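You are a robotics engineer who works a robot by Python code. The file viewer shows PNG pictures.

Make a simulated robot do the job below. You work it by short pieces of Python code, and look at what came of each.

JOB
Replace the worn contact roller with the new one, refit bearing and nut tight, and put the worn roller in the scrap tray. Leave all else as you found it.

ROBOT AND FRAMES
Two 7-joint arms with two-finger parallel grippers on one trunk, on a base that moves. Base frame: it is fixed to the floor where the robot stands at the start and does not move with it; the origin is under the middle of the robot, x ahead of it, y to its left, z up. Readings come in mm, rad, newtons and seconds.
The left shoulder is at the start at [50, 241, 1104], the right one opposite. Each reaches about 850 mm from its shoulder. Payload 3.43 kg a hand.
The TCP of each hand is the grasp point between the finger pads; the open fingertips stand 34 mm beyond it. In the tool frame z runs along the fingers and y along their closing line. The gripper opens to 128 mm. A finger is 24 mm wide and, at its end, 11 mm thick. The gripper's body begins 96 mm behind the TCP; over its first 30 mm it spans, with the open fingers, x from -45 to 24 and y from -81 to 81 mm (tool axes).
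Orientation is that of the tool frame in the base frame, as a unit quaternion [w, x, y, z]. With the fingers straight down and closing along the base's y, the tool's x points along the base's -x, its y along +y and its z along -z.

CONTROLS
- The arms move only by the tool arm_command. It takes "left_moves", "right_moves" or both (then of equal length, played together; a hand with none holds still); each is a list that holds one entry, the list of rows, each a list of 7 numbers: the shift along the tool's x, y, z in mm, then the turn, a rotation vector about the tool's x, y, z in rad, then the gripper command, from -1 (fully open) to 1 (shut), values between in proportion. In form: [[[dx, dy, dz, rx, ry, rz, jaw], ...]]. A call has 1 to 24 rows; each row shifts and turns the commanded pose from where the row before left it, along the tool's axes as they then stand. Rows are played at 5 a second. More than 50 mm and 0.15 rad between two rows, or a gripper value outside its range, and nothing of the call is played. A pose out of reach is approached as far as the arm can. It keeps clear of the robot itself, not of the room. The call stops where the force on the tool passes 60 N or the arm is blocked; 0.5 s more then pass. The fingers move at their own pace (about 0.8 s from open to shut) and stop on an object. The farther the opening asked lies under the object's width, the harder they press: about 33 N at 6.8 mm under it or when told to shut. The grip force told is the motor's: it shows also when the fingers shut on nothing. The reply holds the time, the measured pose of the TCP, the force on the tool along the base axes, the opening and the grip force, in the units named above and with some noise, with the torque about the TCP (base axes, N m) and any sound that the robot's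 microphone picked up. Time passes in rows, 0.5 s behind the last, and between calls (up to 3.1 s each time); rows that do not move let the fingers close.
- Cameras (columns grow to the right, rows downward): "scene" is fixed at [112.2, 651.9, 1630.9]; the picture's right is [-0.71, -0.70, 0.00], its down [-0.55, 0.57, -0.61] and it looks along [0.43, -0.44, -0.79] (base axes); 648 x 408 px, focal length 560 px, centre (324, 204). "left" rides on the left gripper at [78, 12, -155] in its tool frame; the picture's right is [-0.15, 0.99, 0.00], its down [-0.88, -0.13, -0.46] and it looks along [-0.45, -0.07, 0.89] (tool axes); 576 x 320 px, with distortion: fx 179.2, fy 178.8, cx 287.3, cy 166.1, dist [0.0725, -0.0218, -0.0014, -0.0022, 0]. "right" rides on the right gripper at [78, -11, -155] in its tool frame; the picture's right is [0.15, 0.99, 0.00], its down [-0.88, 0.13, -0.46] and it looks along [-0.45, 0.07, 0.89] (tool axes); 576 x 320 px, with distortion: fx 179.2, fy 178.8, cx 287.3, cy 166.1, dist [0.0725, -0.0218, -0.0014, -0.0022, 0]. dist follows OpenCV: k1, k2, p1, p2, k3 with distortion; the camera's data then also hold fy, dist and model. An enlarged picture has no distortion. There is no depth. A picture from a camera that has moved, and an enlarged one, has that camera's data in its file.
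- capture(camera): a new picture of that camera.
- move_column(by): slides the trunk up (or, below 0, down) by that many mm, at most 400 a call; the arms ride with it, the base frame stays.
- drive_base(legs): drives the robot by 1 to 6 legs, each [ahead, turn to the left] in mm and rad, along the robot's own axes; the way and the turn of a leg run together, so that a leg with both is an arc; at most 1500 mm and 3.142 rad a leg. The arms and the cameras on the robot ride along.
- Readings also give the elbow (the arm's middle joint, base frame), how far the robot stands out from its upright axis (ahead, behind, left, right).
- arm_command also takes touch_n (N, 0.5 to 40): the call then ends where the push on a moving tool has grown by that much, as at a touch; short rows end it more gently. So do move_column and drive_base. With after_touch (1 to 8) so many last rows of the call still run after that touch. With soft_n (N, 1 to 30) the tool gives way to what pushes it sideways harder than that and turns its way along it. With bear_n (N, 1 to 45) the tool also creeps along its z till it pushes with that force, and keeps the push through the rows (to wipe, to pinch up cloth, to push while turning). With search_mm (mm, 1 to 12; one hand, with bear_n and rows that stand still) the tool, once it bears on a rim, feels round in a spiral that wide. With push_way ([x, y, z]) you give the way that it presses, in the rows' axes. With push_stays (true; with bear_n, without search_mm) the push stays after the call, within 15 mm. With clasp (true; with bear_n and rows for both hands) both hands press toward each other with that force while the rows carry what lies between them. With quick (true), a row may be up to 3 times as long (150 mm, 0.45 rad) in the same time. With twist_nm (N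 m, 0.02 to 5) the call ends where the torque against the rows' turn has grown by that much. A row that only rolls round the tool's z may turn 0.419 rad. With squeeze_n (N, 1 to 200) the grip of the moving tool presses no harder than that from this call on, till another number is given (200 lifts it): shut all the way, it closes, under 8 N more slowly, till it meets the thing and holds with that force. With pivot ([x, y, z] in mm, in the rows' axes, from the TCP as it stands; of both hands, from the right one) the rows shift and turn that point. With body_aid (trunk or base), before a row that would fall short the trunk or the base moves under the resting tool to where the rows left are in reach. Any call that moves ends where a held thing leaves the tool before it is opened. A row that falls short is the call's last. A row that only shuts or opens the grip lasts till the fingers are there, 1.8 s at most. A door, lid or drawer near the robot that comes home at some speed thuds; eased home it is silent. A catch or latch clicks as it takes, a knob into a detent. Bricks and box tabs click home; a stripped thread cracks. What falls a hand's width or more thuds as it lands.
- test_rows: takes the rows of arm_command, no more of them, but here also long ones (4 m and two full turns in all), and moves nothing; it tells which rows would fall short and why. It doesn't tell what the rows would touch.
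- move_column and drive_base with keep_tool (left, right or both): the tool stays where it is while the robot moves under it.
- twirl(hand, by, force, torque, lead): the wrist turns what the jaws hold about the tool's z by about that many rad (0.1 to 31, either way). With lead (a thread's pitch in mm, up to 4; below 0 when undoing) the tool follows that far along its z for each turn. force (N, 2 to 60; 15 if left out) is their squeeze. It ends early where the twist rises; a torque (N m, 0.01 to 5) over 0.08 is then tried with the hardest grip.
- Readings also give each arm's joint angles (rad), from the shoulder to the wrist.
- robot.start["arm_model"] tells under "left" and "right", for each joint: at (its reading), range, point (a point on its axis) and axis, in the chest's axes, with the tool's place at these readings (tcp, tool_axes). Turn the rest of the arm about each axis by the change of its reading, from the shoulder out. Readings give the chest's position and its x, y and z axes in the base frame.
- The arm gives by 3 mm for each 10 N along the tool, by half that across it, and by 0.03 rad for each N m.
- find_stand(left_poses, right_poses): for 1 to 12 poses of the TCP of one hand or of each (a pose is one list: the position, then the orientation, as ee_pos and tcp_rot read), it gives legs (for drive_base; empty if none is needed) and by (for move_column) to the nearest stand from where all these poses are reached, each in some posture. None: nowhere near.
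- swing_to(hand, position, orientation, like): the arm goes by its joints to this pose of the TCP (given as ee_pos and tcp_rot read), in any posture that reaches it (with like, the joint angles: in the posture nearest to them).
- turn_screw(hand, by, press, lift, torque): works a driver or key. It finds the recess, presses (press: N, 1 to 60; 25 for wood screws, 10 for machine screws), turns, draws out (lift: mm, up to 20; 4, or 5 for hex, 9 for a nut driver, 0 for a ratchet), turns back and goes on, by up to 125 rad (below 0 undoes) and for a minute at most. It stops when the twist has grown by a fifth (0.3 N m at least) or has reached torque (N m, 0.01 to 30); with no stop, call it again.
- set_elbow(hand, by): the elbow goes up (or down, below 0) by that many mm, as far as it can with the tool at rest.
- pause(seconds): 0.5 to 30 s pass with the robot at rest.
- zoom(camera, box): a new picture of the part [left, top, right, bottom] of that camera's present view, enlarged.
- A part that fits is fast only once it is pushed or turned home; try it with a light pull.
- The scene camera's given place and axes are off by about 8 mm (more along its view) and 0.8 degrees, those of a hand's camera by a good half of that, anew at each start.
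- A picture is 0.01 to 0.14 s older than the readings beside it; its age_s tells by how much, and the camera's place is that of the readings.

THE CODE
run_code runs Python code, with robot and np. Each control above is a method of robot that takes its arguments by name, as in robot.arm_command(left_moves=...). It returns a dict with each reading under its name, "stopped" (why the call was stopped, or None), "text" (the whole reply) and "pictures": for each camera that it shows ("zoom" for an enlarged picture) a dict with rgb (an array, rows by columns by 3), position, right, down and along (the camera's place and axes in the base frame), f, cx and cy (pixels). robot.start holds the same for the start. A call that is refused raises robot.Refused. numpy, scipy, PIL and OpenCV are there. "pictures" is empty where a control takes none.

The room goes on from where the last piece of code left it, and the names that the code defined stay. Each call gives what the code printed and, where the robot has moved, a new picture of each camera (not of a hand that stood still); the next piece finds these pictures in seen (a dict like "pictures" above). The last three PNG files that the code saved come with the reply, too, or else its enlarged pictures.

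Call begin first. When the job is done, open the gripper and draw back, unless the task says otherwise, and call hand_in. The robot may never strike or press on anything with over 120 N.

Request:
begin()

```text
The code runs in /workdir/runs/start0.
clock: 0.0
left_ee_pos: [295.6, 328.1, 1175.5]
left_tcp_rot: [0.0, 0.0, 1.0, 0.0]
left_ft_force: [-0.3, -0.3, -0.6]
left_moment: [0.0, -0.01, 0.0]
left_gripper_width: 128.0
left_finger_force: 0.1
left_joint angles: [0.045, 2.241, 0.607, 1.829, -0.707, 1.885, -2.532]
left_elbow: [58.9, 475.6, 1304.5]
right_ee_pos: [301.7, 40.4, 1165.4]
right_tcp_rot: [0.001, 0.001, 1.0, 0.001]
right_ft_force: [0.6, 0.5, 0.1]
right_moment: [0.02, 0.02, -0.02]
right_gripper_width: 127.7
right_finger_force: 0.1
right_joint angles: [2.087, 0.01, -1.131, 1.461, -1.051, 2.011, -1.456]
right_elbow: [315.8, -226.4, 1262.3]
trunk travel left (down, up): [-275.0, 126.0]
robot x, y, heading: [0.8, 5.8, 0.001]
stands out: [381.0, 280.0, 552.0, 300.0]
chest position: [0.3, -0.3, 1102.7]
chest axes: [[1.0, 0.0, 0.0], [0.0, 1.0, 0.0], [0.0, 0.0, 1.0]]
at 0 s; pictures: scene, right, left
```

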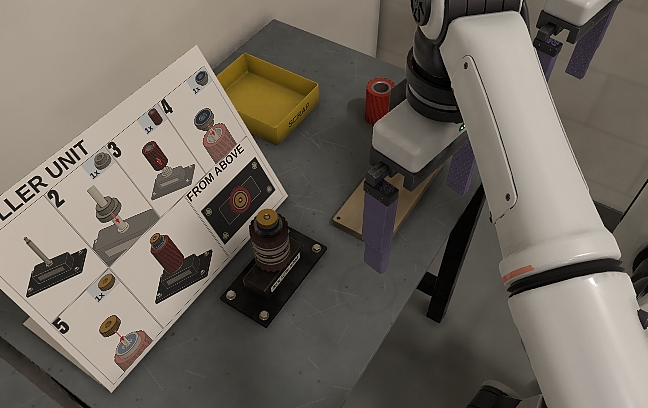

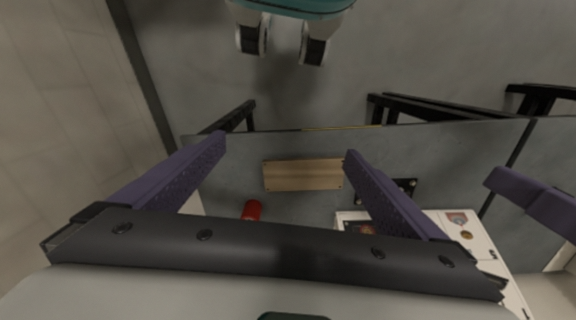

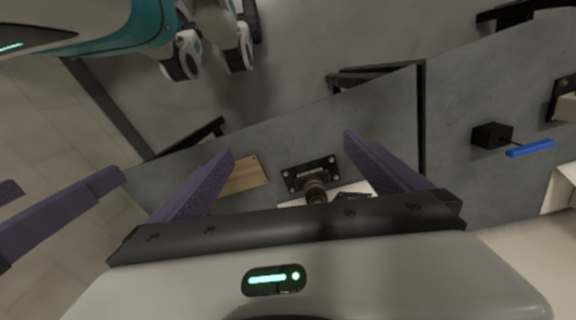

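```python
from PIL import Image
import json
def save(p,name):
    Image.fromarray(np.asarray(p['rgb']).astype(np.uint8)).save(name)
for k,v in robot.start.items():
    if k not in('pictures','text'): print(k,v)
print({k:{a:b for a,b in v.items() if a!='rgb'} for k,v in robot.start['pictures'].items()})
for i,b in enumerate([[0,40,290,225],[20,200,290,400],[190,190,350,330]]):
    r=robot.zoom(camera='scene',box=b)
    p=r['pictures']['zoom']; print(p['rgb'].shape)
    save(p,f'z{i}.png')
```

```text
stopped None
clock 0.0
left_ee_pos [295.6, 328.1, 1175.5]
left_tcp_rot [0.0, 0.0, 1.0, 0.0]
left_ft_force [-0.3, -0.3, -0.6]
left_moment [0.0, -0.01, 0.0]
left_gripper_width 128.0
left_finger_force 0.1
left_joint angles [0.045, 2.241, 0.607, 1.829, -0.707, 1.885, -2.532]
left_elbow [58.9, 475.6, 1304.5]
right_ee_pos [301.7, 40.4, 1165.4]
right_tcp_rot [0.001, 0.001, 1.0, 0.001]
right_ft_force [0.6, 0.5, 0.1]
right_moment [0.02, 0.02, -0.02]
right_gripper_width 127.7
right_finger_force 0.1
right_joint angles [2.087, 0.01, -1.131, 1.461, -1.051, 2.011, -1.456]
right_elbow [315.8, -226.4, 1262.3]
trunk travel left (down, up) [-275.0, 126.0]
robot x, y, heading [0.8, 5.8, 0.001]
stands out [381.0, 280.0, 552.0, 300.0]
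chest position [0.3, -0.3, 1102.7]
chest axes [[1.0, 0.0, 0.0], [0.0, 1.0, 0.0], [0.0, 0.0, 1.0]]
arm_model {'left': {'at': [0.04555, 2.2403, 0.60807, 1.82998, -0.70599, 1.8853, -2.53212], 'range': [[-1.15192, 2.96706], [-0.40143, 2.56563], [-2.56563, 2.56563], [0.03491, 2.51327], [-2.86234, 2.86234], [-2.00713, 2.00713], [-3.00197, 3.00197]], 'point': [[50.0, 176.7, 0.0], [50.0, 241.1, 0.0], [47.4, 314.1, 57.7], [57.2, 477.1, 201.9], [135.6, 438.3, 246.1], [294.8, 327.4, 309.3], [294.8, 327.4, 254.3]], 'axis': [[0.0, -1.0, 0.0], [0.999, 0.0, 0.0456], [0.0283, -0.7841, -0.6199], [0.6001, 0.5093, -0.6168], [-0.78, 0.5437, -0.3099], [0.5718, 0.8204, 0.0], [-0.0004, 0.0003, 1.0]], 'slides': [False, False, False, False, False, False, False], 'tcp': [294.9, 327.3, 73.3], 'tool_axes': [[-1.0, -0.0008, -0.0004], [-0.0008, 1.0, -0.0003], [0.0004, -0.0003, -1.0]]}, 'right': {'at': [2.08706, 0.01082, -1.13167, 1.46102, -1.05086, 2.00992, -1.45473], 'range': [[-1.15192, 2.96706], [-0.40143, 2.56563], [-2.56563, 2.56563], [0.03491, 2.51327], [-2.86234, 2.86234], [-2.00713, 2.00713], [-3.00197, 3.00197]], 'point': [[50.0, -176.8, 0.0], [50.0, -241.2, 0.0], [130.9, -242.2, 45.9], [315.5, -226.4, 160.5], [323.2, -142.3, 210.4], [301.8, 41.0, 297.4], [301.8, 41.0, 242.4]], 'axis': [[0.0, -1.0, 0.0], [0.4937, 0.0, -0.8697], [0.8696, -0.0108, 0.4936], [-0.4508, -0.4251, 0.7849], [-0.105, 0.8984, 0.4263], [-0.9933, -0.1159, -0.0003], [0.0001, 0.0013, -1.0]], 'slides': [False, False, False, False, False, False, False], 'tcp': [301.8, 41.3, 61.4], 'tool_axes': [[-1.0, -0.0002, -0.0001], [-0.0002, 1.0, 0.0013], [0.0001, 0.0013, -1.0]]}}
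{'scene': {'position': array([ 112.2,  651.9, 1630.9]), 'right': array([-0.7148, -0.6993,  0.    ]), 'down': array([-0.5545,  0.5668, -0.6093]), 'along': array([ 0.4261, -0.4355, -0.7929]), 'f': 560.5, 'cx': 324.0, 'cy': 204.0, 'age_s': 0.101}, 'right': {'position': array([ 225.8,   29.5, 1320.8]), 'right': array([-1.473e-01,  9.891e-01,  6.000e-04]), 'down': array([0.8806, 0.1308, 0.4554]), 'along': array([ 0.4503,  0.0676, -0.8903]), 'f': 179.2, 'cx': 287.3, 'cy': 166.1, 'fy': 178.8, 'dist': array([ 0.0725, -0.0218, -0.0014, -0.0022,  0.    ]), 'model': 'radial', 'age_s': 0.092}, 'left': {'position': array([ 217.4,  339.2, 1333.1]), 'right': array([1.466e-01, 9.892e-01, 5.000e-04]), 'down': array([ 0.8793, -0.1305,  0.4579]), 'along': array([ 0.4531, -0.0667, -0.889 ]), 'f': 179.2, 'cx': 287.3, 'cy': 166.1, 'fy': 178.8, 'dist': array([ 0.0725, -0.0218, -0.0014, -0.0022,  0.    ]), 'model': 'radial', 'age_s': 0.105}}
(408, 648, 3)
(408, 648, 3)
(408, 648, 3)
at 0 s; pictures: z0.png, z1.png, z2.png
```

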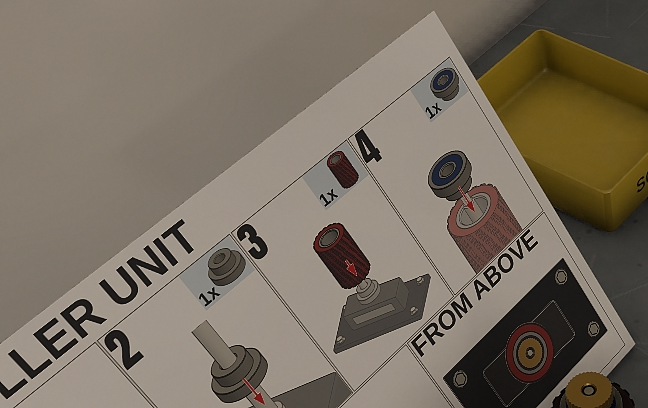

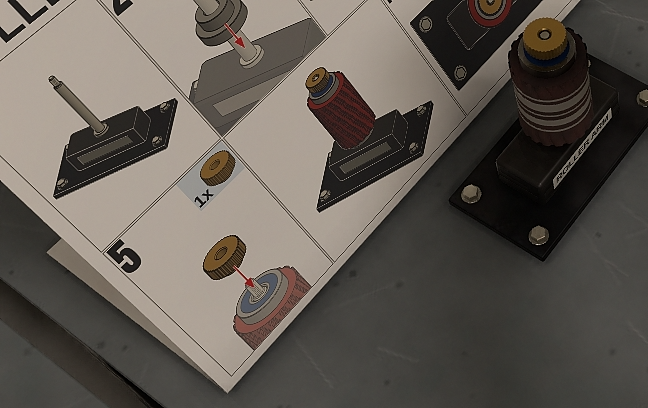

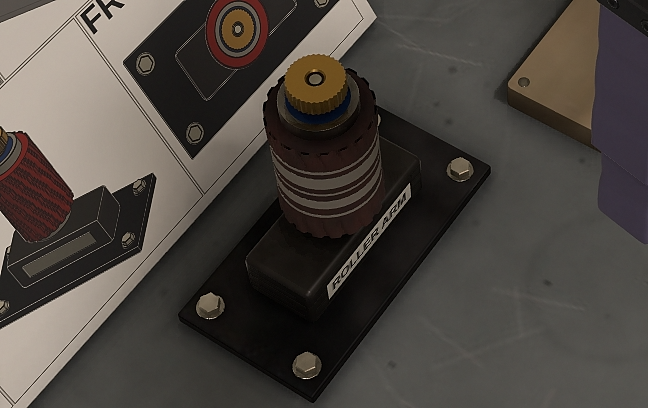

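```python
for i,b in enumerate([[215,195,323,263],[325,65,433,133],[135,60,245,170]]):
    r=robot.zoom(camera='scene',box=b)
    p=r['pictures']['zoom']; print({a:b for a,b in p.items() if a!='rgb'})
    save(p,f'z{i}.png')
```

```text
{'position': array([ 112.2,  651.9, 1630.9]), 'right': array([-0.7148, -0.6993,  0.    ]), 'down': array([-0.5545,  0.5668, -0.6093]), 'along': array([ 0.4261, -0.4355, -0.7929]), 'f': 3362.9, 'cx': 654.0, 'cy': 54.0, 'age_s': 0.101}
{'position': array([ 112.2,  651.9, 1630.9]), 'right': array([-0.7148, -0.6993,  0.    ]), 'down': array([-0.5545,  0.5668, -0.6093]), 'along': array([ 0.4261, -0.4355, -0.7929]), 'f': 3362.9, 'cx': -6.0, 'cy': 834.0, 'age_s': 0.101}
{'position': array([ 112.2,  651.9, 1630.9]), 'right': array([-0.7148, -0.6993,  0.    ]), 'down': array([-0.5545,  0.5668, -0.6093]), 'along': array([ 0.4261, -0.4355, -0.7929]), 'f': 2078.9, 'cx': 821.0, 'cy': 534.1, 'age_s': 0.101}
at 0 s; pictures: z0.png, z1.png, z2.png
```

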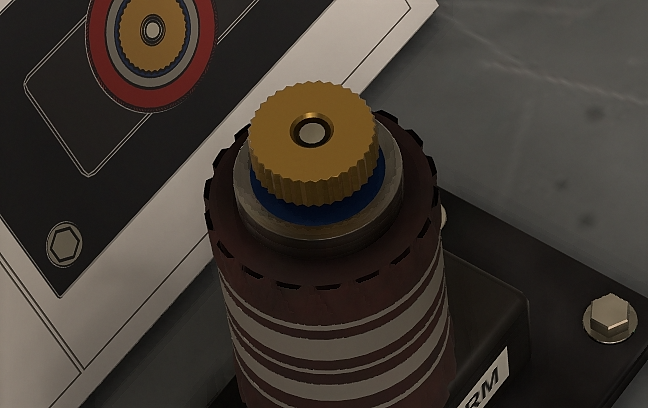

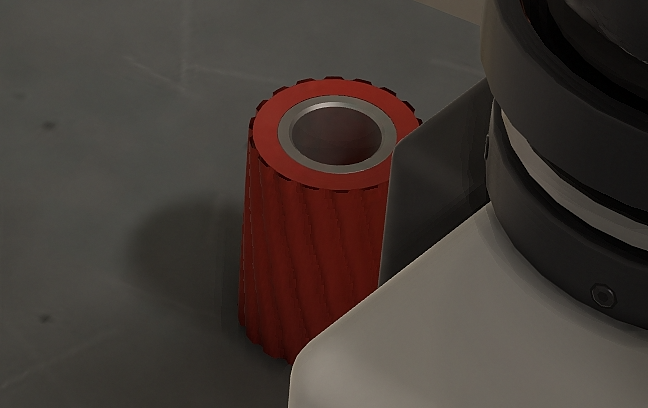

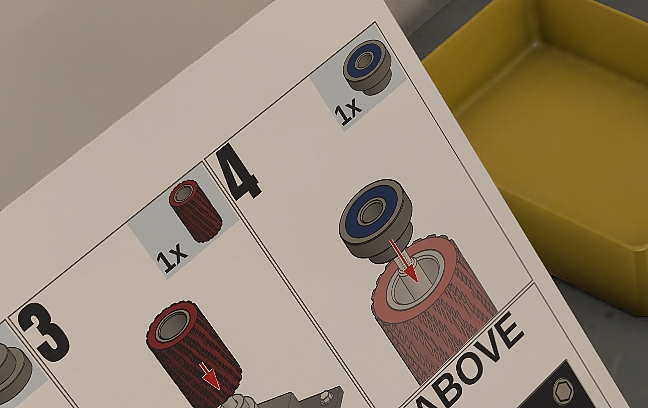

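```python
import cv2
from scipy.spatial.transform import Rotation as Rot
def ray(p,u,v):
    if 'dist' in p and p.get('dist') is not None:
        K=np.array([[p['f'],0,p['cx']],[0,p.get('fy',p['f']),p['cy']],[0,0,1.]])
        x,y=cv2.undistortPoints(np.array([[[u,v]]],float),K,np.array(p['dist'],float))[0,0]
    else:
        x,y=(u-p['cx'])/p['f'],(v-p['cy'])/p['f']
    d=np.array(p['along'])+x*np.array(p['right'])+y*np.array(p['down'])
    return np.array(p['position'],float),d/np.linalg.norm(d)
def tri(*rays):
    A=np.zeros((3,3));b=np.zeros(3)
    for o,d in rays:
        M=np.eye(3)-np.outer(d,d);A+=M;b+=M@o
    X=np.linalg.solve(A,b)
    return X,[round(float(np.linalg.norm(np.cross(X-o,d))),1) for o,d in rays]
def onz(p,u,v,z):
    o,d=ray(p,u,v);return o+d*(z-o[2])/d[2]
def proj(p,X):
    d=np.array(X,float)-p['position'];z=d@p['along']
    x,y=d@p['right']/z,d@p['down']/z
    if 'dist' in p and p.get('dist') is not None:
        k1,k2,p1,p2,k3=p['dist'];r2=x*x+y*y;g=1+k1*r2+k2*r2*r2+k3*r2**3
        x,y=x*g+2*p1*x*y+p2*(r2+2*x*x),y*g+p1*(r2+2*y*y)+2*p2*x*y
    return np.array([p['cx']+p['f']*x,p['cy']+p.get('fy',p['f'])*y])
def Z(cam,box,name=None):
    p=robot.zoom(camera=cam,box=[int(round(b)) for b in box])['pictures']['zoom']
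    if name: save(p,name)
    return p
zl=Z('left',[220,140,364,220],'z0.png')
zr=Z('right',[225,140,369,220],'z1.png')
zl2=Z('left',[430,60,574,200],'z2.png')
S0=robot.start['pictures']['scene']
```

```text
at 0 s; pictures: z0.png, z1.png, z2.png
```

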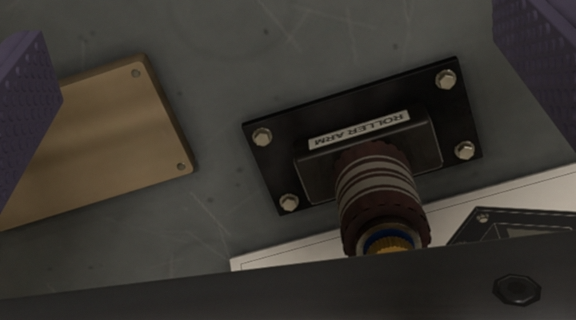

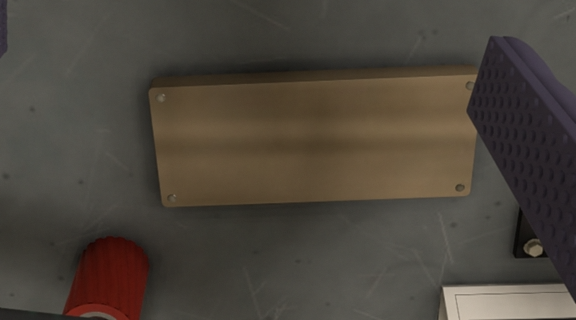

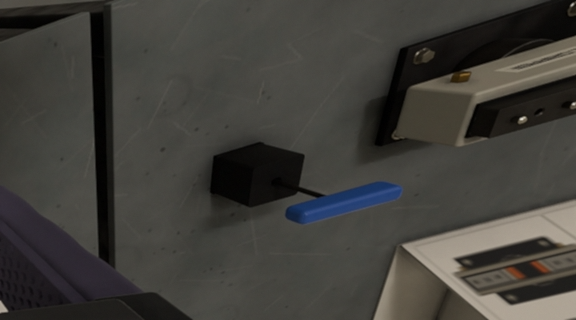

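```python
for s,l in [((316.5,247.5),(262,135)),((264,315),(446,79)),((230.5,295),(465,150))]:
    print(tri(ray(S0,*s),ray(zl,*l)))
print('board pin',tri(ray(S0,338.5,218),ray(zl,181,166)),tri(ray(zr,460,188),ray(zl,181,166)),tri(ray(zr,460,188),ray(S0,338.5,218)))
print(tri(ray(zr,533,247),ray(zl,288,202)))
print(tri(ray(zr,470,86),ray(zl,135,73)))
```

```text
(array([481.7074915 , 295.45152079, 852.48642087]), [5.4, 5.4])
(array([456.00641979, 437.21100348, 847.44456719]), [6.5, 6.5])
(array([519.63544995, 450.25916298, 847.36529399]), [6.8, 6.8])
board pin (array([491.42318175, 232.26630484, 865.68583965]), [6.0, 6.0]) (array([498.53906579, 230.24488051, 868.90611396]), [2.0, 2.0]) (array([494.5974736 , 231.98758619, 864.05226864]), [7.9, 7.9])
(array([547.91419909, 306.02902834, 862.76361708]), [2.1, 2.1])
(array([416.29845134, 213.72224688, 868.76863529]), [1.1, 1.1])
at 0 s; pictures: none, as the robot has not moved
```

```python
ST={'last':robot.start}
def q2R(q): return Rot.from_quat([q[1],q[2],q[3],q[0]]).as_matrix()
def R2q(R):
    q=Rot.from_matrix(R).as_quat();return [float(q[3]),float(q[0]),float(q[1]),float(q[2])]
RD=q2R([0,0,1,0])
def Rz(a): return Rot.from_rotvec([0,0,a]).as_matrix()
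def Ry(a): return Rot.from_rotvec([0,a,0]).as_matrix()
def Rx(a): return Rot.from_rotvec([a,0,0]).as_matrix()
JAW={'left':-1.,'right':-1.}
def upd(r): ST['last']=r;return r
def pose(h):
    r=ST['last'];return np.array(r[h+'_ee_pos'],float),q2R(r[h+'_tcp_rot'])
def rep(h,r=None):
    r=r or ST['last']
    print(h,'pos',r[h+'_ee_pos'],'q',r[h+'_tcp_rot'],'F',r[h+'_ft_force'],'M',r[h+'_moment'],'w',r[h+'_gripper_width'],'ff',r[h+'_finger_force'],'stop',r['stopped'])
def jw(w): return float(np.clip(1-2*w/128.,-1,1))
def mkrows(p0,R0,p1,R1,jaw,step=30,astep=0.12,nmin=1):
    rv=Rot.from_matrix(R0.T@R1).as_rotvec()
    n=int(max(nmin,np.ceil(np.linalg.norm(p1-p0)/step),np.ceil(np.linalg.norm(rv)/astep)))
    rows=[];R=R0.copy();dR=Rot.from_rotvec(rv/n).as_matrix()
    for i in range(n):
        d=R.T@((p1-p0)/n);rows.append([*map(float,d),*map(float,rv/n),float(jaw)]);R=R@dR
    return rows
def cmd(h,rows,**k):
    return upd(robot.arm_command(**{h+'_moves':[rows]},**k))
def mv(h,p=None,R=None,jaw=None,step=30,astep=0.12,quiet=False,**k):
    p0,R0=pose(h)
    p=p0 if p is None else np.array(p,float);R=R0 if R is None else R
    if jaw is not None: JAW[h]=jaw
    rows=mkrows(p0,R0,p,R,JAW[h],step,astep)
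    for i in range(0,len(rows),24):
        r=cmd(h,rows[i:i+24],**k)
        if r['stopped']: break
    if not quiet: rep(h)
    return r
for n,uv in dict(sheetBR=(287,196),sheetBL=(112,392),trayA=(279,143),trayB=(318,106),roller=(376,122)).items(): print(n,onz(S0,*uv,850))
print(onz(S0,267,216,980))
r=mv('left',[400,372,1130],RD)
print(r['text'])
```

```text
sheetBR [591.3730204  256.14678769 850.        ]
sheetBL [511.9210499  666.86540644 850.        ]
trayA [696.68556284 177.89103863 850.        ]
trayB [715.99555918  52.18544555 850.        ]
roller [601.43505162   4.66576178 850.        ]
[505.44805332 367.41470624 980.        ]
left pos [397.2, 374.1, 1130.9] q [-0.002, 0.0, 1.0, -0.001] F [-0.3, 0.2, -0.6] M [0.01, -0.02, 0.01] w 128.0 ff 0.1 stop None
clock: 1.5
left_ee_pos: [397.2, 374.1, 1130.9]
left_tcp_rot: [-0.002, 0.0, 1.0, -0.001]
left_ft_force: [-0.3, 0.2, -0.6]
left_moment: [0.01, -0.02, 0.01]
left_gripper_width: 128.0
left_finger_force: 0.1
left_joint angles: [-0.26, 2.283, 0.576, 1.59, -0.869, 1.744, -2.756]
left_elbow: [120.9, 470.4, 1300.7]
right_ee_pos: [301.6, 40.4, 1165.4]
right_tcp_rot: [0.001, 0.001, 1.0, 0.001]
right_ft_force: [0.3, 0.4, 0.0]
right_moment: [0.0, 0.02, -0.02]
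right_gripper_width: 127.7
right_finger_force: 0.1
right_joint angles: [2.087, 0.01, -1.131, 1.461, -1.051, 2.011, -1.456]
right_elbow: [315.8, -226.4, 1262.3]
left joints allow a turn about the tool's z of: [0.349, -5.934]
trunk travel left (down, up): [-275.0, 126.0]
robot x, y, heading: [0.8, 5.8, 0.001]
stands out: [443.0, 280.0, 541.0, 300.0]
chest position: [0.2, -0.2, 1102.7]
chest axes: [[1.0, 0.0, 0.0001], [0.0, 1.0, -0.0001], [-0.0001, 0.0001, 1.0]]
at 2 s; pictures: scene, left
```

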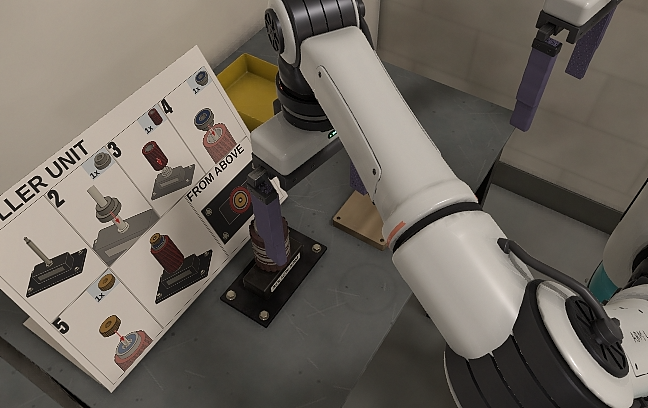

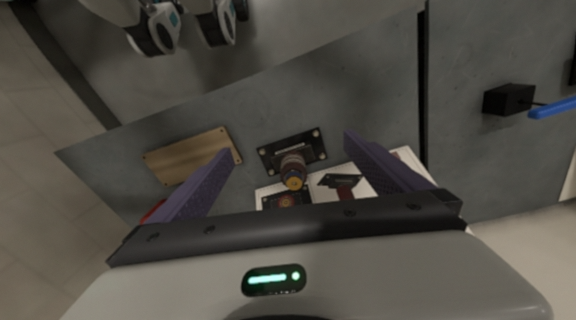

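```python
OBS=[]
def look(h,X,half=40,name=None):
    p=robot.capture(camera=h); upd(p) if h+'_ee_pos' in p else None
    pic=p['pictures'][h]
    u,v=proj(pic,X)
    hw=half*1.8
    r=robot.zoom(camera=h,box=[int(round(x)) for x in (u-hw,v-half,u+hw,v+half)])
    z=r['pictures']['zoom']
    if h+'_ee_pos' in r: upd(r)
    z['tp'],z['tR']=pose(h)
    OBS.append(z)
    if name: save(z,name)
    print('obs',len(OBS)-1,z['tp'],z['position'],round(z['f']))
    return z
N0=np.array([502,372,975.])
look('left',[502,372,900],40,'z0.png');rep('left')
mv('left',[490,372,1060],RD)
look('left',[502,372,920],45,'z1.png');rep('left')
```

```text
obs 0 [ 397.2  374.1 1130.9] [ 320.6  384.5 1287.7] 718
left pos [397.2, 374.1, 1130.9] q [-0.002, 0.0, 1.0, -0.001] F [-0.3, 0.2, -0.6] M [0.01, -0.02, 0.01] w 128.0 ff 0.1 stop None
left pos [491.5, 369.2, 1060.2] q [-0.001, 0.0, 1.0, 0.0] F [-0.4, -0.1, 0.4] M [-0.01, 0.01, -0.03] w 128.0 ff 0.1 stop None
obs 1 [ 491.5  369.2 1060.2] [ 414.5  381.8 1217.8] 643
left pos [491.5, 369.2, 1060.2] q [-0.001, 0.0, 1.0, 0.0] F [-0.4, -0.1, 0.4] M [-0.01, 0.01, -0.03] w 128.0 ff 0.1 stop None
at 3 s; pictures: scene, left, z0.png, z1.png
```

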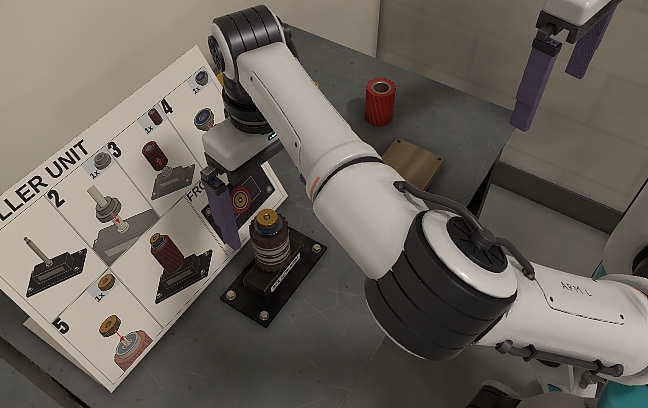

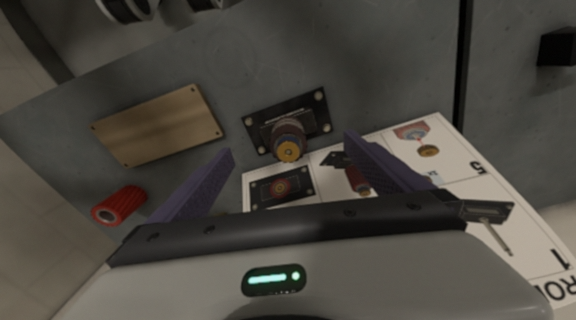

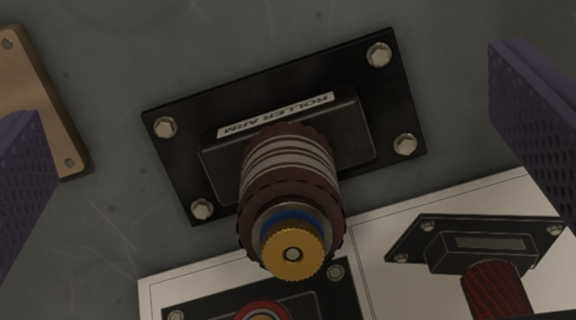

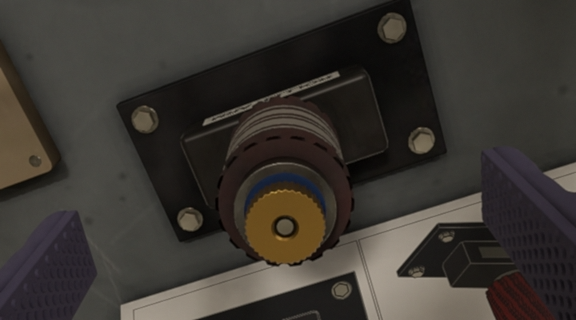

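```python
L=seen['left']
print('sheet BR',tri(ray(S0,287,196),ray(L,242.5,173)),'BL',tri(ray(S0,112,392),ray(L,439,112)))
print('nut',tri(ray(OBS[0],292.5,254),ray(OBS[1],285,227)))
for a,b in [((165,127),(145,119)),((379,54),(391.5,27)),((405,144),(421,140)),((202,209),(190,219))]:
    print(tri(ray(OBS[0],*a),ray(OBS[1],*b)))
r=robot.pause(seconds=0.5);upd(r);rep('left')
print(robot.capture(camera='left').keys())
mv('left',[470,372,1090],Rz(np.radians(60))@RD)
look('left',[502,372,920],45,'z0.png');rep('left')
```

```text
sheet BR (array([637.09703798, 221.15856982, 778.8872403 ]), [2.3, 2.3]) BL (array([525.08624254, 668.54942248, 836.4613421 ]), [5.7, 5.7])
nut (array([ 504.1606007 ,  370.21200666, 1000.15706244]), [0.4, 0.4])
(array([486.9687096 , 294.35074655, 857.89237433]), [0.3, 0.3])
(array([459.33909736, 434.57401177, 855.15723999]), [0.8, 0.8])
(array([521.87976225, 446.79469839, 856.59979567]), [0.7, 0.7])
(array([547.73695973, 307.54360407, 862.06835359]), [0.3, 0.3])
left pos [491.2, 369.4, 1060.2] q [0.0, 0.0, 1.0, -0.001] F [0.2, -0.2, 0.4] M [-0.05, 0.0, -0.02] w 128.0 ff 0.2 stop None
dict_keys(['stopped', 'text', 'taken', 'pictures'])
left pos [471.6, 371.1, 1091.0] q [0.004, -0.502, 0.865, 0.001] F [0.2, 0.1, 0.3] M [-0.04, -0.02, 0.01] w 128.0 ff 0.1 stop None
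obs 2 [ 471.6  371.1 1091. ] [ 423.1  310.1 1245.4] 645
left pos [471.6, 371.1, 1091.0] q [0.004, -0.502, 0.865, 0.001] F [0.2, 0.1, 0.3] M [-0.04, -0.02, 0.01] w 128.0 ff 0.1 stop None
at 5 s; pictures: scene, left, z0.png
```

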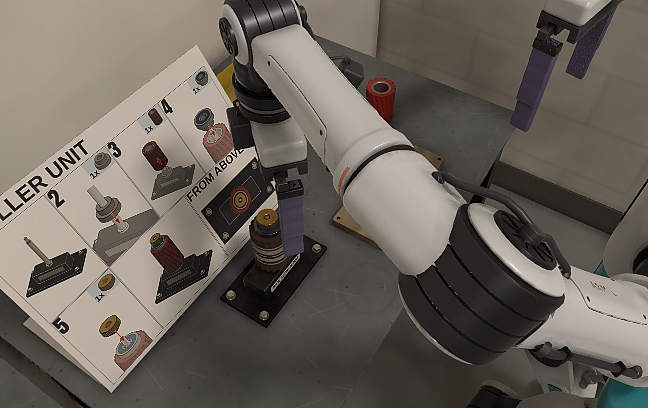

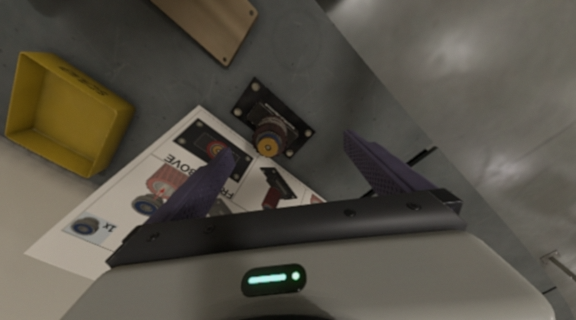

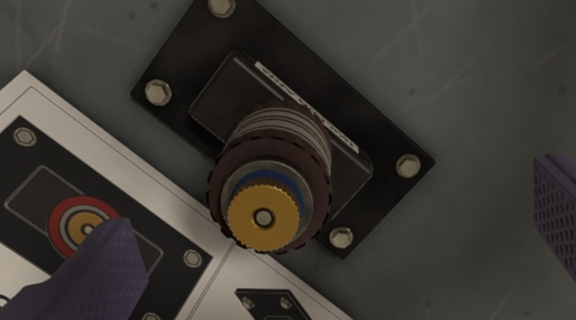

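```python
L2=seen['left']
print('sheet TR',tri(ray(S0,196,44),ray(L2,25,254)),'BR',tri(ray(L,242.5,173),ray(L2,199,105)))
zt=Z('left',[0,40,144,185],'z2.png'); zt['tp'],zt['tR']=pose('left')
mv('left',[500,372,1100],Rz(np.radians(130))@RD)
look('left',[502,372,920],45,'z0.png');print(ST['last']['text'])
```

```text
sheet TR (array([ 743.11764023,  281.21326334, 1111.26107563]), [2.9, 2.9]) BR (array([603.38969909, 249.24409624, 852.75879927]), [1.9, 1.9])
left pos [500.8, 373.3, 1099.5] q [0.002, 0.906, -0.423, -0.001] F [-0.3, 0.0, 0.0] M [-0.01, 0.01, 0.02] w 128.0 ff 0.0 stop None
obs 3 [ 500.8  373.3 1099.5] [ 541.5  307.  1255.6] 646
clock: 8.0
left_ee_pos: [500.8, 373.3, 1099.5]
left_tcp_rot: [0.002, 0.906, -0.423, -0.001]
left_ft_force: [-0.3, 0.0, 0.0]
left_moment: [-0.01, 0.01, 0.02]
left_gripper_width: 128.0
left_finger_force: 0.0
left_joint angles: [-0.618, 2.464, 0.656, 1.211, -0.862, 1.658, -0.648]
left_elbow: [207.3, 427.5, 1299.9]
right_ee_pos: [301.7, 40.5, 1165.3]
right_tcp_rot: [0.001, 0.001, 1.0, 0.001]
right_ft_force: [-0.4, 0.6, 0.7]
right_moment: [-0.02, -0.01, 0.02]
right_gripper_width: 127.7
right_finger_force: 0.0
right_joint angles: [2.086, 0.01, -1.133, 1.463, -1.051, 2.009, -1.454]
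right_elbow: [315.8, -224.4, 1266.1]
left joints allow a turn about the tool's z of: [2.443, -3.665]
trunk travel left (down, up): [-275.0, 126.0]
robot x, y, heading: [0.8, 5.8, 0.001]
stands out: [571.0, 280.0, 498.0, 300.0]
chest position: [0.4, -0.2, 1103.1]
chest axes: [[1.0, 0.0, -0.0001], [0.0, 1.0, -0.0001], [0.0001, 0.0001, 1.0]]
at 8 s; pictures: scene, left, z2.png, z0.png
```

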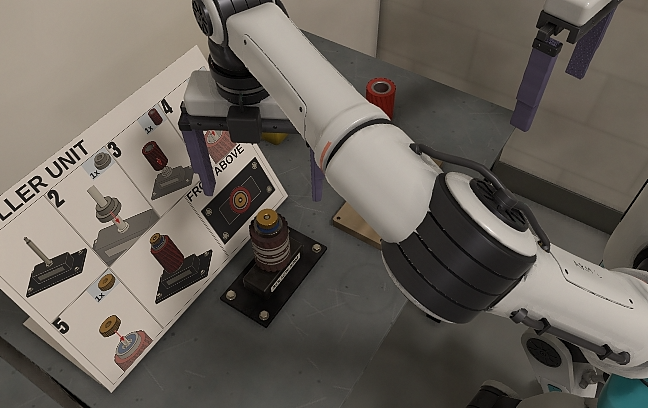

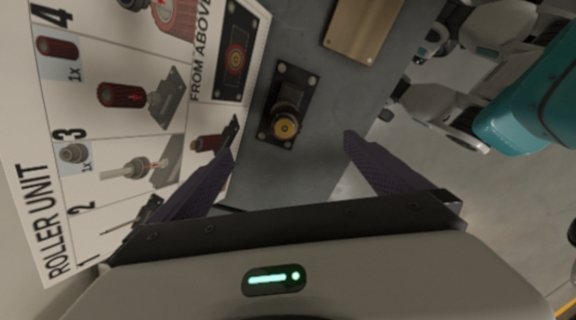

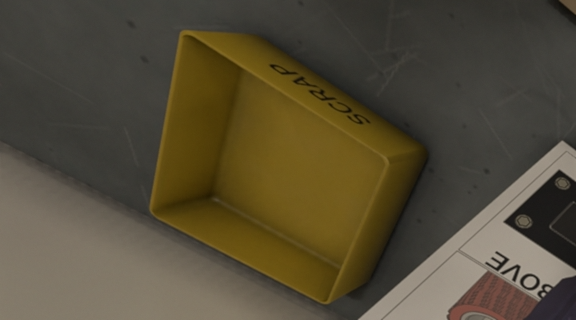

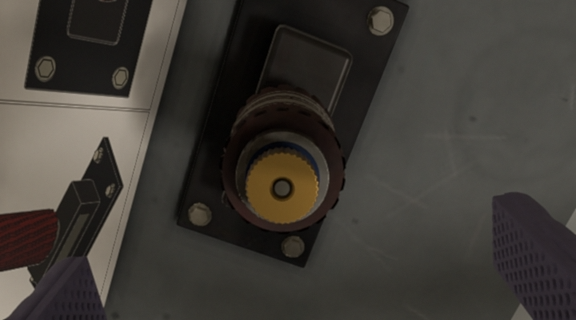

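```python
mv('left',[515,372,1100],Rz(np.radians(200))@RD)
look('left',[502,372,920],45,'z0.png')
mv('left',[450,372,1100],Rz(np.radians(10))@RD,astep=0.14)
rows=mkrows(*pose('left'),np.array([400,372,1000.]),Rz(np.radians(10))@Ry(np.radians(-65))@RD,-1)
print((Ry(np.radians(-65))@RD).round(2))
print(robot.test_rows(left_moves=[rows])['text'])
```

```text
left pos [513.6, 372.1, 1099.4] q [-0.001, 0.985, 0.174, -0.001] F [-0.1, 0.1, 0.6] M [0.01, 0.01, 0.0] w 128.0 ff 0.1 stop None
obs 4 [ 513.6  372.1 1099.4] [ 592.7  388.2 1255.8] 645
left pos [460.1, 373.4, 1097.2] q [0.001, 0.141, 0.99, 0.0] F [0.0, 0.5, 0.1] M [-0.03, 0.04, 0.0] w 128.0 ff 0.0 stop None
[[-0.42  0.    0.91]
 [ 0.    1.    0.  ]
 [-0.91  0.   -0.42]]
left hand would fall short: row 1, 2, 3, 4, 5, 6, 7, 8, 9, 10, 11 (row 1: joint 2, 7 at its end (1 is at the shoulder); short by 6.0 mm and 0.052 rad; the last pose is in reach with the trunk moved by -200.0 mm; with body_aid the robot looks for a place from which the rows are in reach)
at 15 s; pictures: scene, left, z0.png
```

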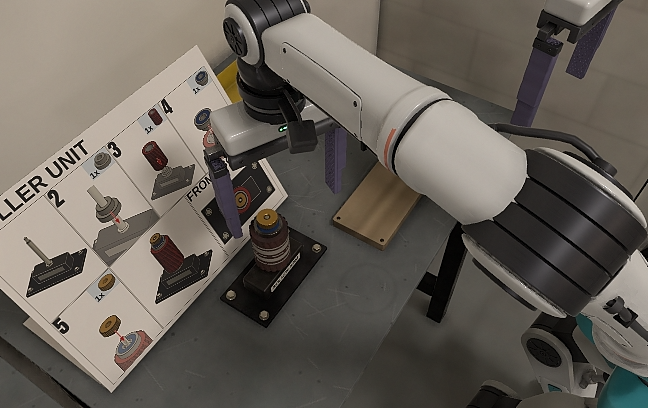

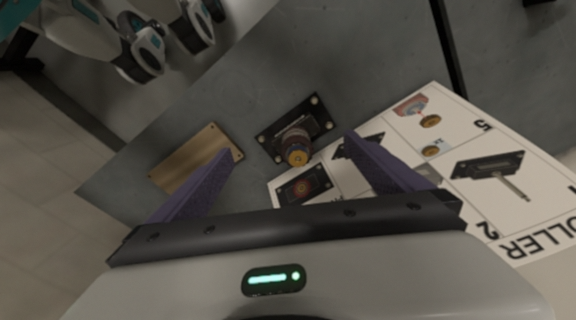

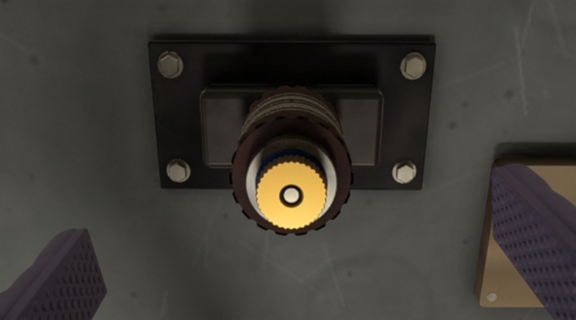

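```python
print(ST['last']['text'])
def yaw(h):
    R=pose(h)[1];M=R@RD.T;return np.degrees(np.arctan2(M[1,0],M[0,0]))
def RY(deg): return Rz(np.radians(deg))@RD
mv('left',[480,372,1110],RY(250),astep=0.14)
mv('left',[480,372,1110],RY(140),astep=0.14)
mv('left',[480,372,1110],RY(45),astep=0.14)
print(ST['last']['text'])
```

```text
clock: 14.9
left_ee_pos: [460.1, 373.4, 1097.2]
left_tcp_rot: [0.001, 0.141, 0.99, 0.0]
left_ft_force: [0.0, 0.5, 0.1]
left_moment: [-0.03, 0.04, 0.0]
left_gripper_width: 128.0
left_finger_force: 0.0
left_joint angles: [-0.365, 2.557, 0.29, 1.424, -0.639, 1.491, 3.014]
left_elbow: [161.9, 407.3, 1340.9]
left hand out of reach, approached as far as the arm can: row 19 (row 19: joint 2, 7 at its end (1 is at the shoulder); short by 1.0 mm and 0.052 rad)
right_ee_pos: [301.8, 40.8, 1165.3]
right_tcp_rot: [0.001, 0.001, 1.0, 0.0]
right_ft_force: [-0.7, 0.6, 0.7]
right_moment: [-0.02, -0.03, -0.01]
right_gripper_width: 127.7
right_finger_force: 0.1
right_joint angles: [2.086, 0.01, -1.133, 1.463, -1.051, 2.009, -1.454]
right_elbow: [315.8, -224.4, 1266.1]
left joints allow a turn about the tool's z of: [6.283, 0.0]
trunk travel left (down, up): [-275.0, 126.0]
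robot x, y, heading: [0.8, 5.8, 0.001]
stands out: [508.0, 280.0, 475.0, 300.0]
chest position: [0.4, 0.1, 1103.1]
chest axes: [[1.0, 0.0, -0.0001], [0.0, 1.0, -0.0004], [0.0001, 0.0004, 1.0]]
left pos [479.4, 371.7, 1113.0] q [-0.001, 0.82, 0.573, 0.001] F [0.2, -0.8, -0.5] M [0.05, -0.01, 0.0] w 128.0 ff 0.0 stop None
left pos [479.2, 371.2, 1109.4] q [0.004, 0.94, -0.342, 0.0] F [0.5, -1.0, -0.1] M [0.0, 0.01, 0.01] w 128.0 ff 0.0 stop None
left pos [479.4, 371.9, 1110.5] q [0.0, -0.382, 0.924, 0.001] F [-0.4, -0.5, 0.4] M [-0.04, -0.01, 0.0] w 128.0 ff 0.1 stop None
clock: 23.7
left_ee_pos: [479.4, 371.9, 1110.5]
left_tcp_rot: [0.0, -0.382, 0.924, 0.001]
left_ft_force: [-0.4, -0.5, 0.4]
left_moment: [-0.04, -0.01, 0.0]
left_gripper_width: 128.0
left_finger_force: 0.1
left_joint angles: [-0.742, 2.307, 1.04, 1.292, -1.098, 1.834, -1.984]
left_elbow: [208.0, 457.6, 1260.9]
right_ee_pos: [301.7, 40.4, 1165.3]
right_tcp_rot: [0.001, 0.001, 1.0, 0.001]
right_ft_force: [-1.1, 0.1, 0.1]
right_moment: [0.04, -0.03, -0.01]
right_gripper_width: 127.7
right_finger_force: 0.1
right_joint angles: [2.086, 0.01, -1.133, 1.464, -1.051, 2.009, -1.454]
right_elbow: [319.2, -226.3, 1267.1]
left joints allow a turn about the tool's z of: [1.047, -5.061]
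trunk travel left (down, up): [-275.0, 126.0]
robot x, y, heading: [0.8, 5.8, 0.001]
stands out: [547.0, 280.0, 528.0, 300.0]
chest position: [-0.1, 0.4, 1104.4]
chest axes: [[1.0, 0.0, 0.0], [0.0, 1.0, 0.0], [0.0, 0.0, 1.0]]
at 24 s; pictures: scene, left
```

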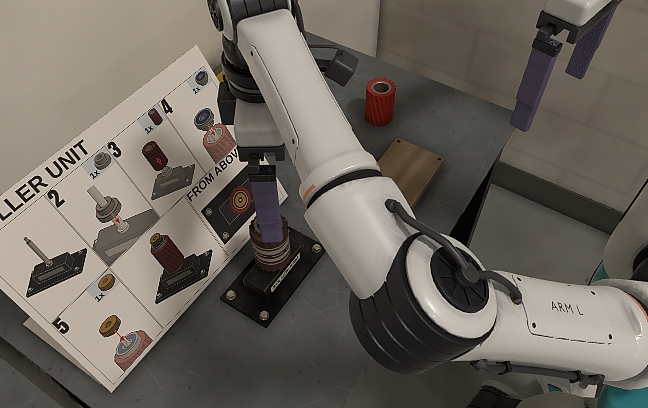

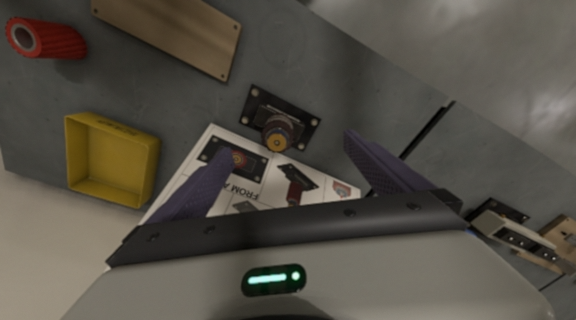

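```python
from scipy.optimize import least_squares
meas=[dict(N=(292.5,254),A=(165,127),B=(379,54),C=(405,144),D=(202,209)),
dict(N=(285,227),A=(145,119),B=(391.5,27),C=(421,140),D=(190,219)),
dict(N=(263.5,217),B=(408,166),C=(341,237),D=(158,92)),
dict(N=(282,187.5),A=(380,20),B=(293,246),C=(199,214)),
dict(N=(291.5,195),C=(170,65),D=(413,66),B=(178,171),A=(404,172))]
def corr(p,x):
    # apply mount correction x (camera axes: shift mm, rotvec)
    C=np.array([p['right'],p['down'],p['along']]).T
    q=dict(p);q['position']=np.array(p['position'])+C@x[:3]
    C2=C@Rot.from_rotvec(x[3:6]).as_matrix()
    q['right'],q['down'],q['along']=C2.T
    return q
names='NABCD'
X0=np.array([[504,370,1000],[487,294,860],[459,434,860],[522,447,860],[548,307,860]],float)
def res(v):
    x=v[:6];P=v[6:].reshape(-1,3);r=[]
    for o,m in zip(OBS,meas):
        q=corr(o,x)
        for k,uv in m.items(): r+=list(proj(q,P[names.index(k)])-uv)
    r+=list(x[:3]/3.)+list(x[3:]/0.008)
    return np.array(r)
s=least_squares(res,np.r_[np.zeros(6),X0.ravel()])
print(s.x[:6].round(4));print(s.x[6:].reshape(-1,3).round(1));print(res(s.x).round(1))
cov=np.linalg.inv(s.jac.T@s.jac);print(np.sqrt(np.diag(cov)).round(3))
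CAL=s.x[:6]
print(s.x[9:].reshape(-1,3).mean(0))
```

```text
[ 0.8143  2.5295 -0.5977  0.0027 -0.0028  0.0058]
[[506.6 370.3 999.5]
 [488.8 293.3 854. ]
 [461.4 435.3 854.6]
 [524.6 447.4 854.7]
 [552.  306.3 855.3]]
[ 0.6  0.  -0.2 -0.5 -0.3  0.1 -0.1 -0.4  0.7 -0.3  1.3  0.2  0.5  0.3
  1.3  0.7  1.1  0.4  1.7  0.7 -1.4 -2.5 -0.5 -2.4 -1.  -1.5 -1.4 -1.4
 -1.8  0.7 -0.5  0.1 -1.3  1.2 -1.   0.9  0.5  1.5  0.5  0.6 -0.1  0.8
  0.4  0.5  0.6  0.5  0.3  0.8 -0.2  0.3 -0.3  0.7]
[5.540e-01 1.612e+00 2.684e+00 3.000e-03 2.000e-03 3.000e-03 2.370e-01
 2.150e-01 3.292e+00 4.150e-01 6.680e-01 4.396e+00 3.570e-01 5.310e-01
 4.367e+00 4.870e-01 6.090e-01 4.413e+00 6.420e-01 6.460e-01 4.433e+00]
[506.69486343 370.55271733 854.66515676]
at 24 s; pictures: none, as the robot has not moved
```

```python
AX=np.array([506.6,370.4])
zt2=Z('left',[40,100,220,215],'z0.png')
zn=Z('left',[0,0,130,72],'z1.png')
zs=Z('scene',[325,65,433,133],'z2.png')
for (u,v) in [(244,227),(326,227)]: print('nut',onz(corr(OBS[1],CAL),u,v,1001))
for (u,v) in [(234,212),(336,212)]: print('brg',onz(corr(OBS[1],CAL),u,v,985))
for (u,v) in [(217,200),(355,200)]: print('rol',onz(corr(OBS[1],CAL),u,v,975))
```

```text
nut [ 503.56426711  355.036063   1001.        ]
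nut [ 508.11358002  384.72308376 1001.        ]
brg [503.15576422 350.31259636 985.        ]
brg [509.16133011 389.49956069 985.        ]
rol [500.75936393 343.14641761 975.        ]
rol [509.1561081  397.93280241 975.        ]
at 24 s; pictures: z0.png, z1.png, z2.png
```

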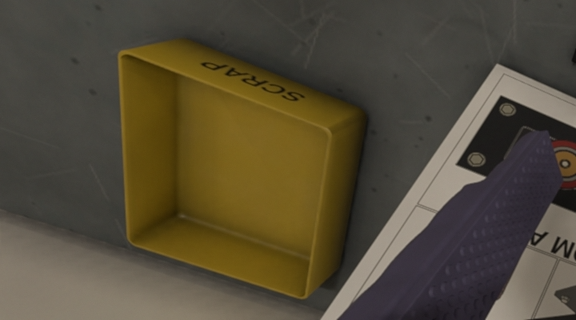

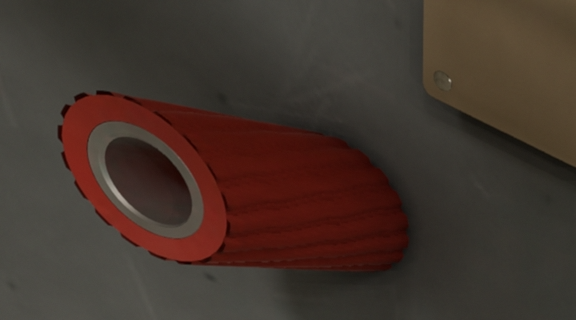

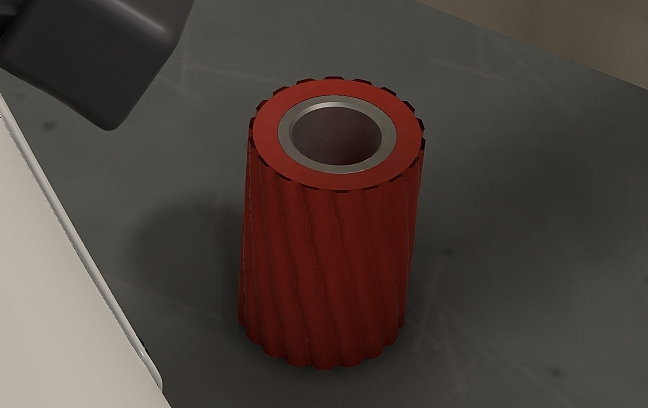

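```python
P=s.x[6:].reshape(-1,3)
sc=[((267.2,216.9),P[0]),((316.7,247.3),P[1]),((264.2,314.9),P[2]),((230.5,294.3),P[3])]
common=[(zs,(336,133),[(zn,(146,179))]),
(S0,(245,54),[(zt2,(129,243)),(zt,(151,210))]),
(S0,(318,84),[(zt2,(120,54)),(zt,(181,32))]),
(S0,(276,128),[(zt2,(331,130)),(zt,(388,158))]),
(S0,(338.5,218),[(OBS[0],(69,162)),(OBS[1],(35,160)),(OBS[4],(491,297))])]
def res2(v):
    x=v[:6];Q=v[6:].reshape(-1,3);r=[]
    for uv,X in sc: r+=list((proj(corr(S0,x),X)-uv)*2)
    for (sp,suv,oth),X in zip(common,Q):
        r+=list((proj(corr(sp,x),X)-suv)*560/sp['f'])
        for o,uv in oth: r+=list((proj(corr(o,CAL),X)-uv)*0.5)
    r+=list(x[:3]/8)+list(x[3:]/0.012)
    return np.array(r)
Q0=np.array([[570,50,930],[830,80,900],[700,60,900],[680,190,900],[497,230,865]],float)
s2=least_squares(res2,np.r_[np.zeros(6),Q0.ravel()])
SC=s2.x[:6];print(SC.round(4));print(s2.x[6:].reshape(-1,3).round(1));print(res2(s2.x).round(1))
def zat(p,u,v,xy):
    o,d=ray(p,u,v);t=((np.array(xy)-o[:2])@d[:2])/(d[:2]@d[:2]);return o+t*d
zz=dict(S0);zz.update(f=3362.9,cx=654.,cy=54.);zz=corr(zz,SC)
dirn=(AX-zz['position'][:2]);dirn/=np.linalg.norm(dirn)
for n,uv,r_ in [('nut top front',(320,180),15),('nut bottom front',(321,206),15),('brg top front',(323,237),20),('brg bot front',(325,258),20),('roller top front',(328,285),27.5)]:
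    print(n,zat(zz,*uv,AX-dirn*r_).round(1))
zsc=corr(zs,SC);NR=s2.x[6:9]
d2=(NR[:2]-zsc['position'][:2]);d2/=np.linalg.norm(d2)
print('new roller bottom',zat(zsc,322,368,NR[:2]-d2*27.5))
for uv in [(248,133),(425,133),(290,133),(382,133),(277,133),(396,133)]: print(np.linalg.norm(onz(zsc,*uv,NR[2])-NR))
```

```text
[-5.06560e+00 -1.23984e+01  1.33540e+00  3.00000e-04 -1.00000e-04
  4.60000e-03]
[[598.7  13.3 957.7]
 [934.7  57.3 882.7]
 [720.8  50.3 918.8]
 [710.7 173.3 894.2]
 [468.3 264.8 956.8]]
[  0.4   1.7  -0.9   2.4  -0.9   0.1   0.9   0.1  -0.3   1.6  -0.4   0.2
   0.4  -1.    2.    1.   -1.   -1.3   0.8   0.2   1.3   2.3  -0.7  -1.9
   0.5   0.4   0.4   1.4  -0.3  -1.   -0.5  -9.8   4.1   5.8  -8.  -10.7
  -6.5  -9.4  -0.6  -1.5   0.2   0.   -0.    0.4]
nut top front [ 494.5  379.3 1002.8]
nut bottom front [494.9 379.8 992.5]
brg top front [491.1 383.1 987. ]
brg bot front [491.3 383.3 978.3]
roller top front [485.3 387.9 977.9]
new roller bottom [579.67596371  33.47952372 890.09685309]
26.372486108940855
28.020639610507132
13.96237404538246
15.270993010066622
17.753116215260956
19.379529484865298
at 24 s; pictures: none, as the robot has not moved
```

```python
common[4]=(S0,(338.5,218),[(OBS[0],(69,162)),(OBS[1],(35,160))])
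s2=least_squares(res2,np.r_[np.zeros(6),Q0.ravel()])
SC=s2.x[:6];print(SC.round(4));print(s2.x[6:].reshape(-1,3).round(1));print(res2(s2.x).round(1))
zz=dict(S0);zz.update(f=3362.9,cx=654.,cy=54.);zz=corr(zz,SC)
for n,uv,r_ in [('nut top front',(320,180),15),('nut bottom front',(321,206),15),('brg top front',(323,237),20),('brg bot front',(325,258),20),('roller top front',(328,285),27.5)]:
    print(n,zat(zz,*uv,AX-dirn*r_).round(1))
for a,b in [((129,243),(151,210)),((120,54),(181,32)),((331,130),(388,158)),((305,298),(328,303))]:
    print(onz(corr(zt2,CAL),*a,895).round(1),onz(corr(zt,CAL),*b,895).round(1),tri(ray(corr(zt2,CAL),*a),ray(corr(zt,CAL),*b)))
print('roller',tri(ray(corr(zn,CAL),146,179),ray(corr(L,CAL),104.5,215),ray(corr(zs,SC),336,133)))
```

```text
[-5.2394e+00 -5.8796e+00  5.0686e+00  5.5000e-03  5.0000e-04  1.3600e-02]
[[608.4  -3.8 940.5]
 [918.2  65.6 894.8]
 [694.8  73.4 947.8]
 [705.9 175.5 899.5]
 [500.3 227.4 862.3]]
[-0.4 -0.5 -0.8  0.9 -0.1 -0.3  1.   0.2 -0.1  0.5 -0.1  0.   0.1 -0.3
  1.9  0.9 -1.3 -1.2  0.5 -0.4  1.7  1.7 -0.8 -1.8  0.1 -0.2  0.5  1.1
 -0.1 -1.2 -0.1 -0.3 -0.1 -0.3  0.1  0.  -0.7 -0.7  0.6  0.5  0.   1.1]
nut top front [ 494.4  379.1 1000. ]
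nut bottom front [494.7 379.6 989.7]
brg top front [491.  383.  984.3]
brg bot front [491.2 383.2 975.7]
roller top front [485.3 387.8 975.4]
[918.1  62.7 895. ] [918.8  68.  895. ] (array([830.13346783, 110.44597256, 959.48672241]), [1.9, 1.9])
[738.8  29.4 895. ] [744.3  32.9 895. ] (array([ 630.95807043,  130.56731213, 1020.29742432]), [1.3, 1.3])
[708.1 172.4 895. ] [711.2 174.9 895. ] (array([643.0140387 , 207.24068645, 978.85103048]), [0.3, 0.3])
[890.4 205.5 895. ] [892.2 212.  895. ] (array([777.25446353, 235.51697105, 983.07221213]), [1.8, 1.8])
roller (array([614.97661531, -13.95047721, 930.3684334 ]), [0.8, 0.6, 1.1])
at 24 s; pictures: none, as the robot has not moved
```

```python
for uv in [(0,113),(70,85),(200,10)]: print('edge',onz(corr(L,CAL),*uv,848))
for uv in [(196,85),(223,133),(127,165),(89,125)]: print('board',onz(corr(L,CAL),*uv,862))
def sidepose(az,dist,z,tilt=65):
    d=np.array([np.cos(np.radians(az)),np.sin(np.radians(az))])
    return np.r_[AX-d*dist,z],Rz(np.radians(az))@Ry(np.radians(-tilt))@RD
for az in (60,70):
    p,R=sidepose(az,160,1005)
    print(p,p+R@np.array([78,-11,-155]))
    print(robot.test_rows(right_moves=[mkrows(*pose('right'),p,R,-1)])['text'])
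for p in [(506,370,1022),(457,130,900),(612,-10,935),(790,115,935)]:
    print(p,robot.find_stand(left_poses=[[*p,*R2q(RY(0))]])['text'])
```

```text
edge [ 406.38687679 -174.95875468  848.        ]
edge [382.48794889  -6.43459682 848.        ]
edge [312.61051455 261.20156632 848.        ]
board [411.35827542 219.33585691 862.        ]
board [501.58819629 237.76458375 862.        ]
board [541.51249565  17.34729647 862.        ]
board [452.09798929  -4.40638478 862.        ]
[ 426.6         231.83593539 1005.        ] [349.40531374  76.13081672 999.81382318]
every row is in reach
[ 451.87677707  220.04918067 1005.        ] [402.89276166  53.30485602 999.81382318]
every row is in reach
(506, 370, 1022) legs: []
by: 100.0
(457, 130, 900) legs: []
by: 0.0
(612, -10, 935) legs: [[150.0, 0.0]]
by: 0.0
(790, 115, 935) legs: [[150.0, 0.0], [0.0, -0.524]]
by: 0.0
at 24 s; pictures: scene
```

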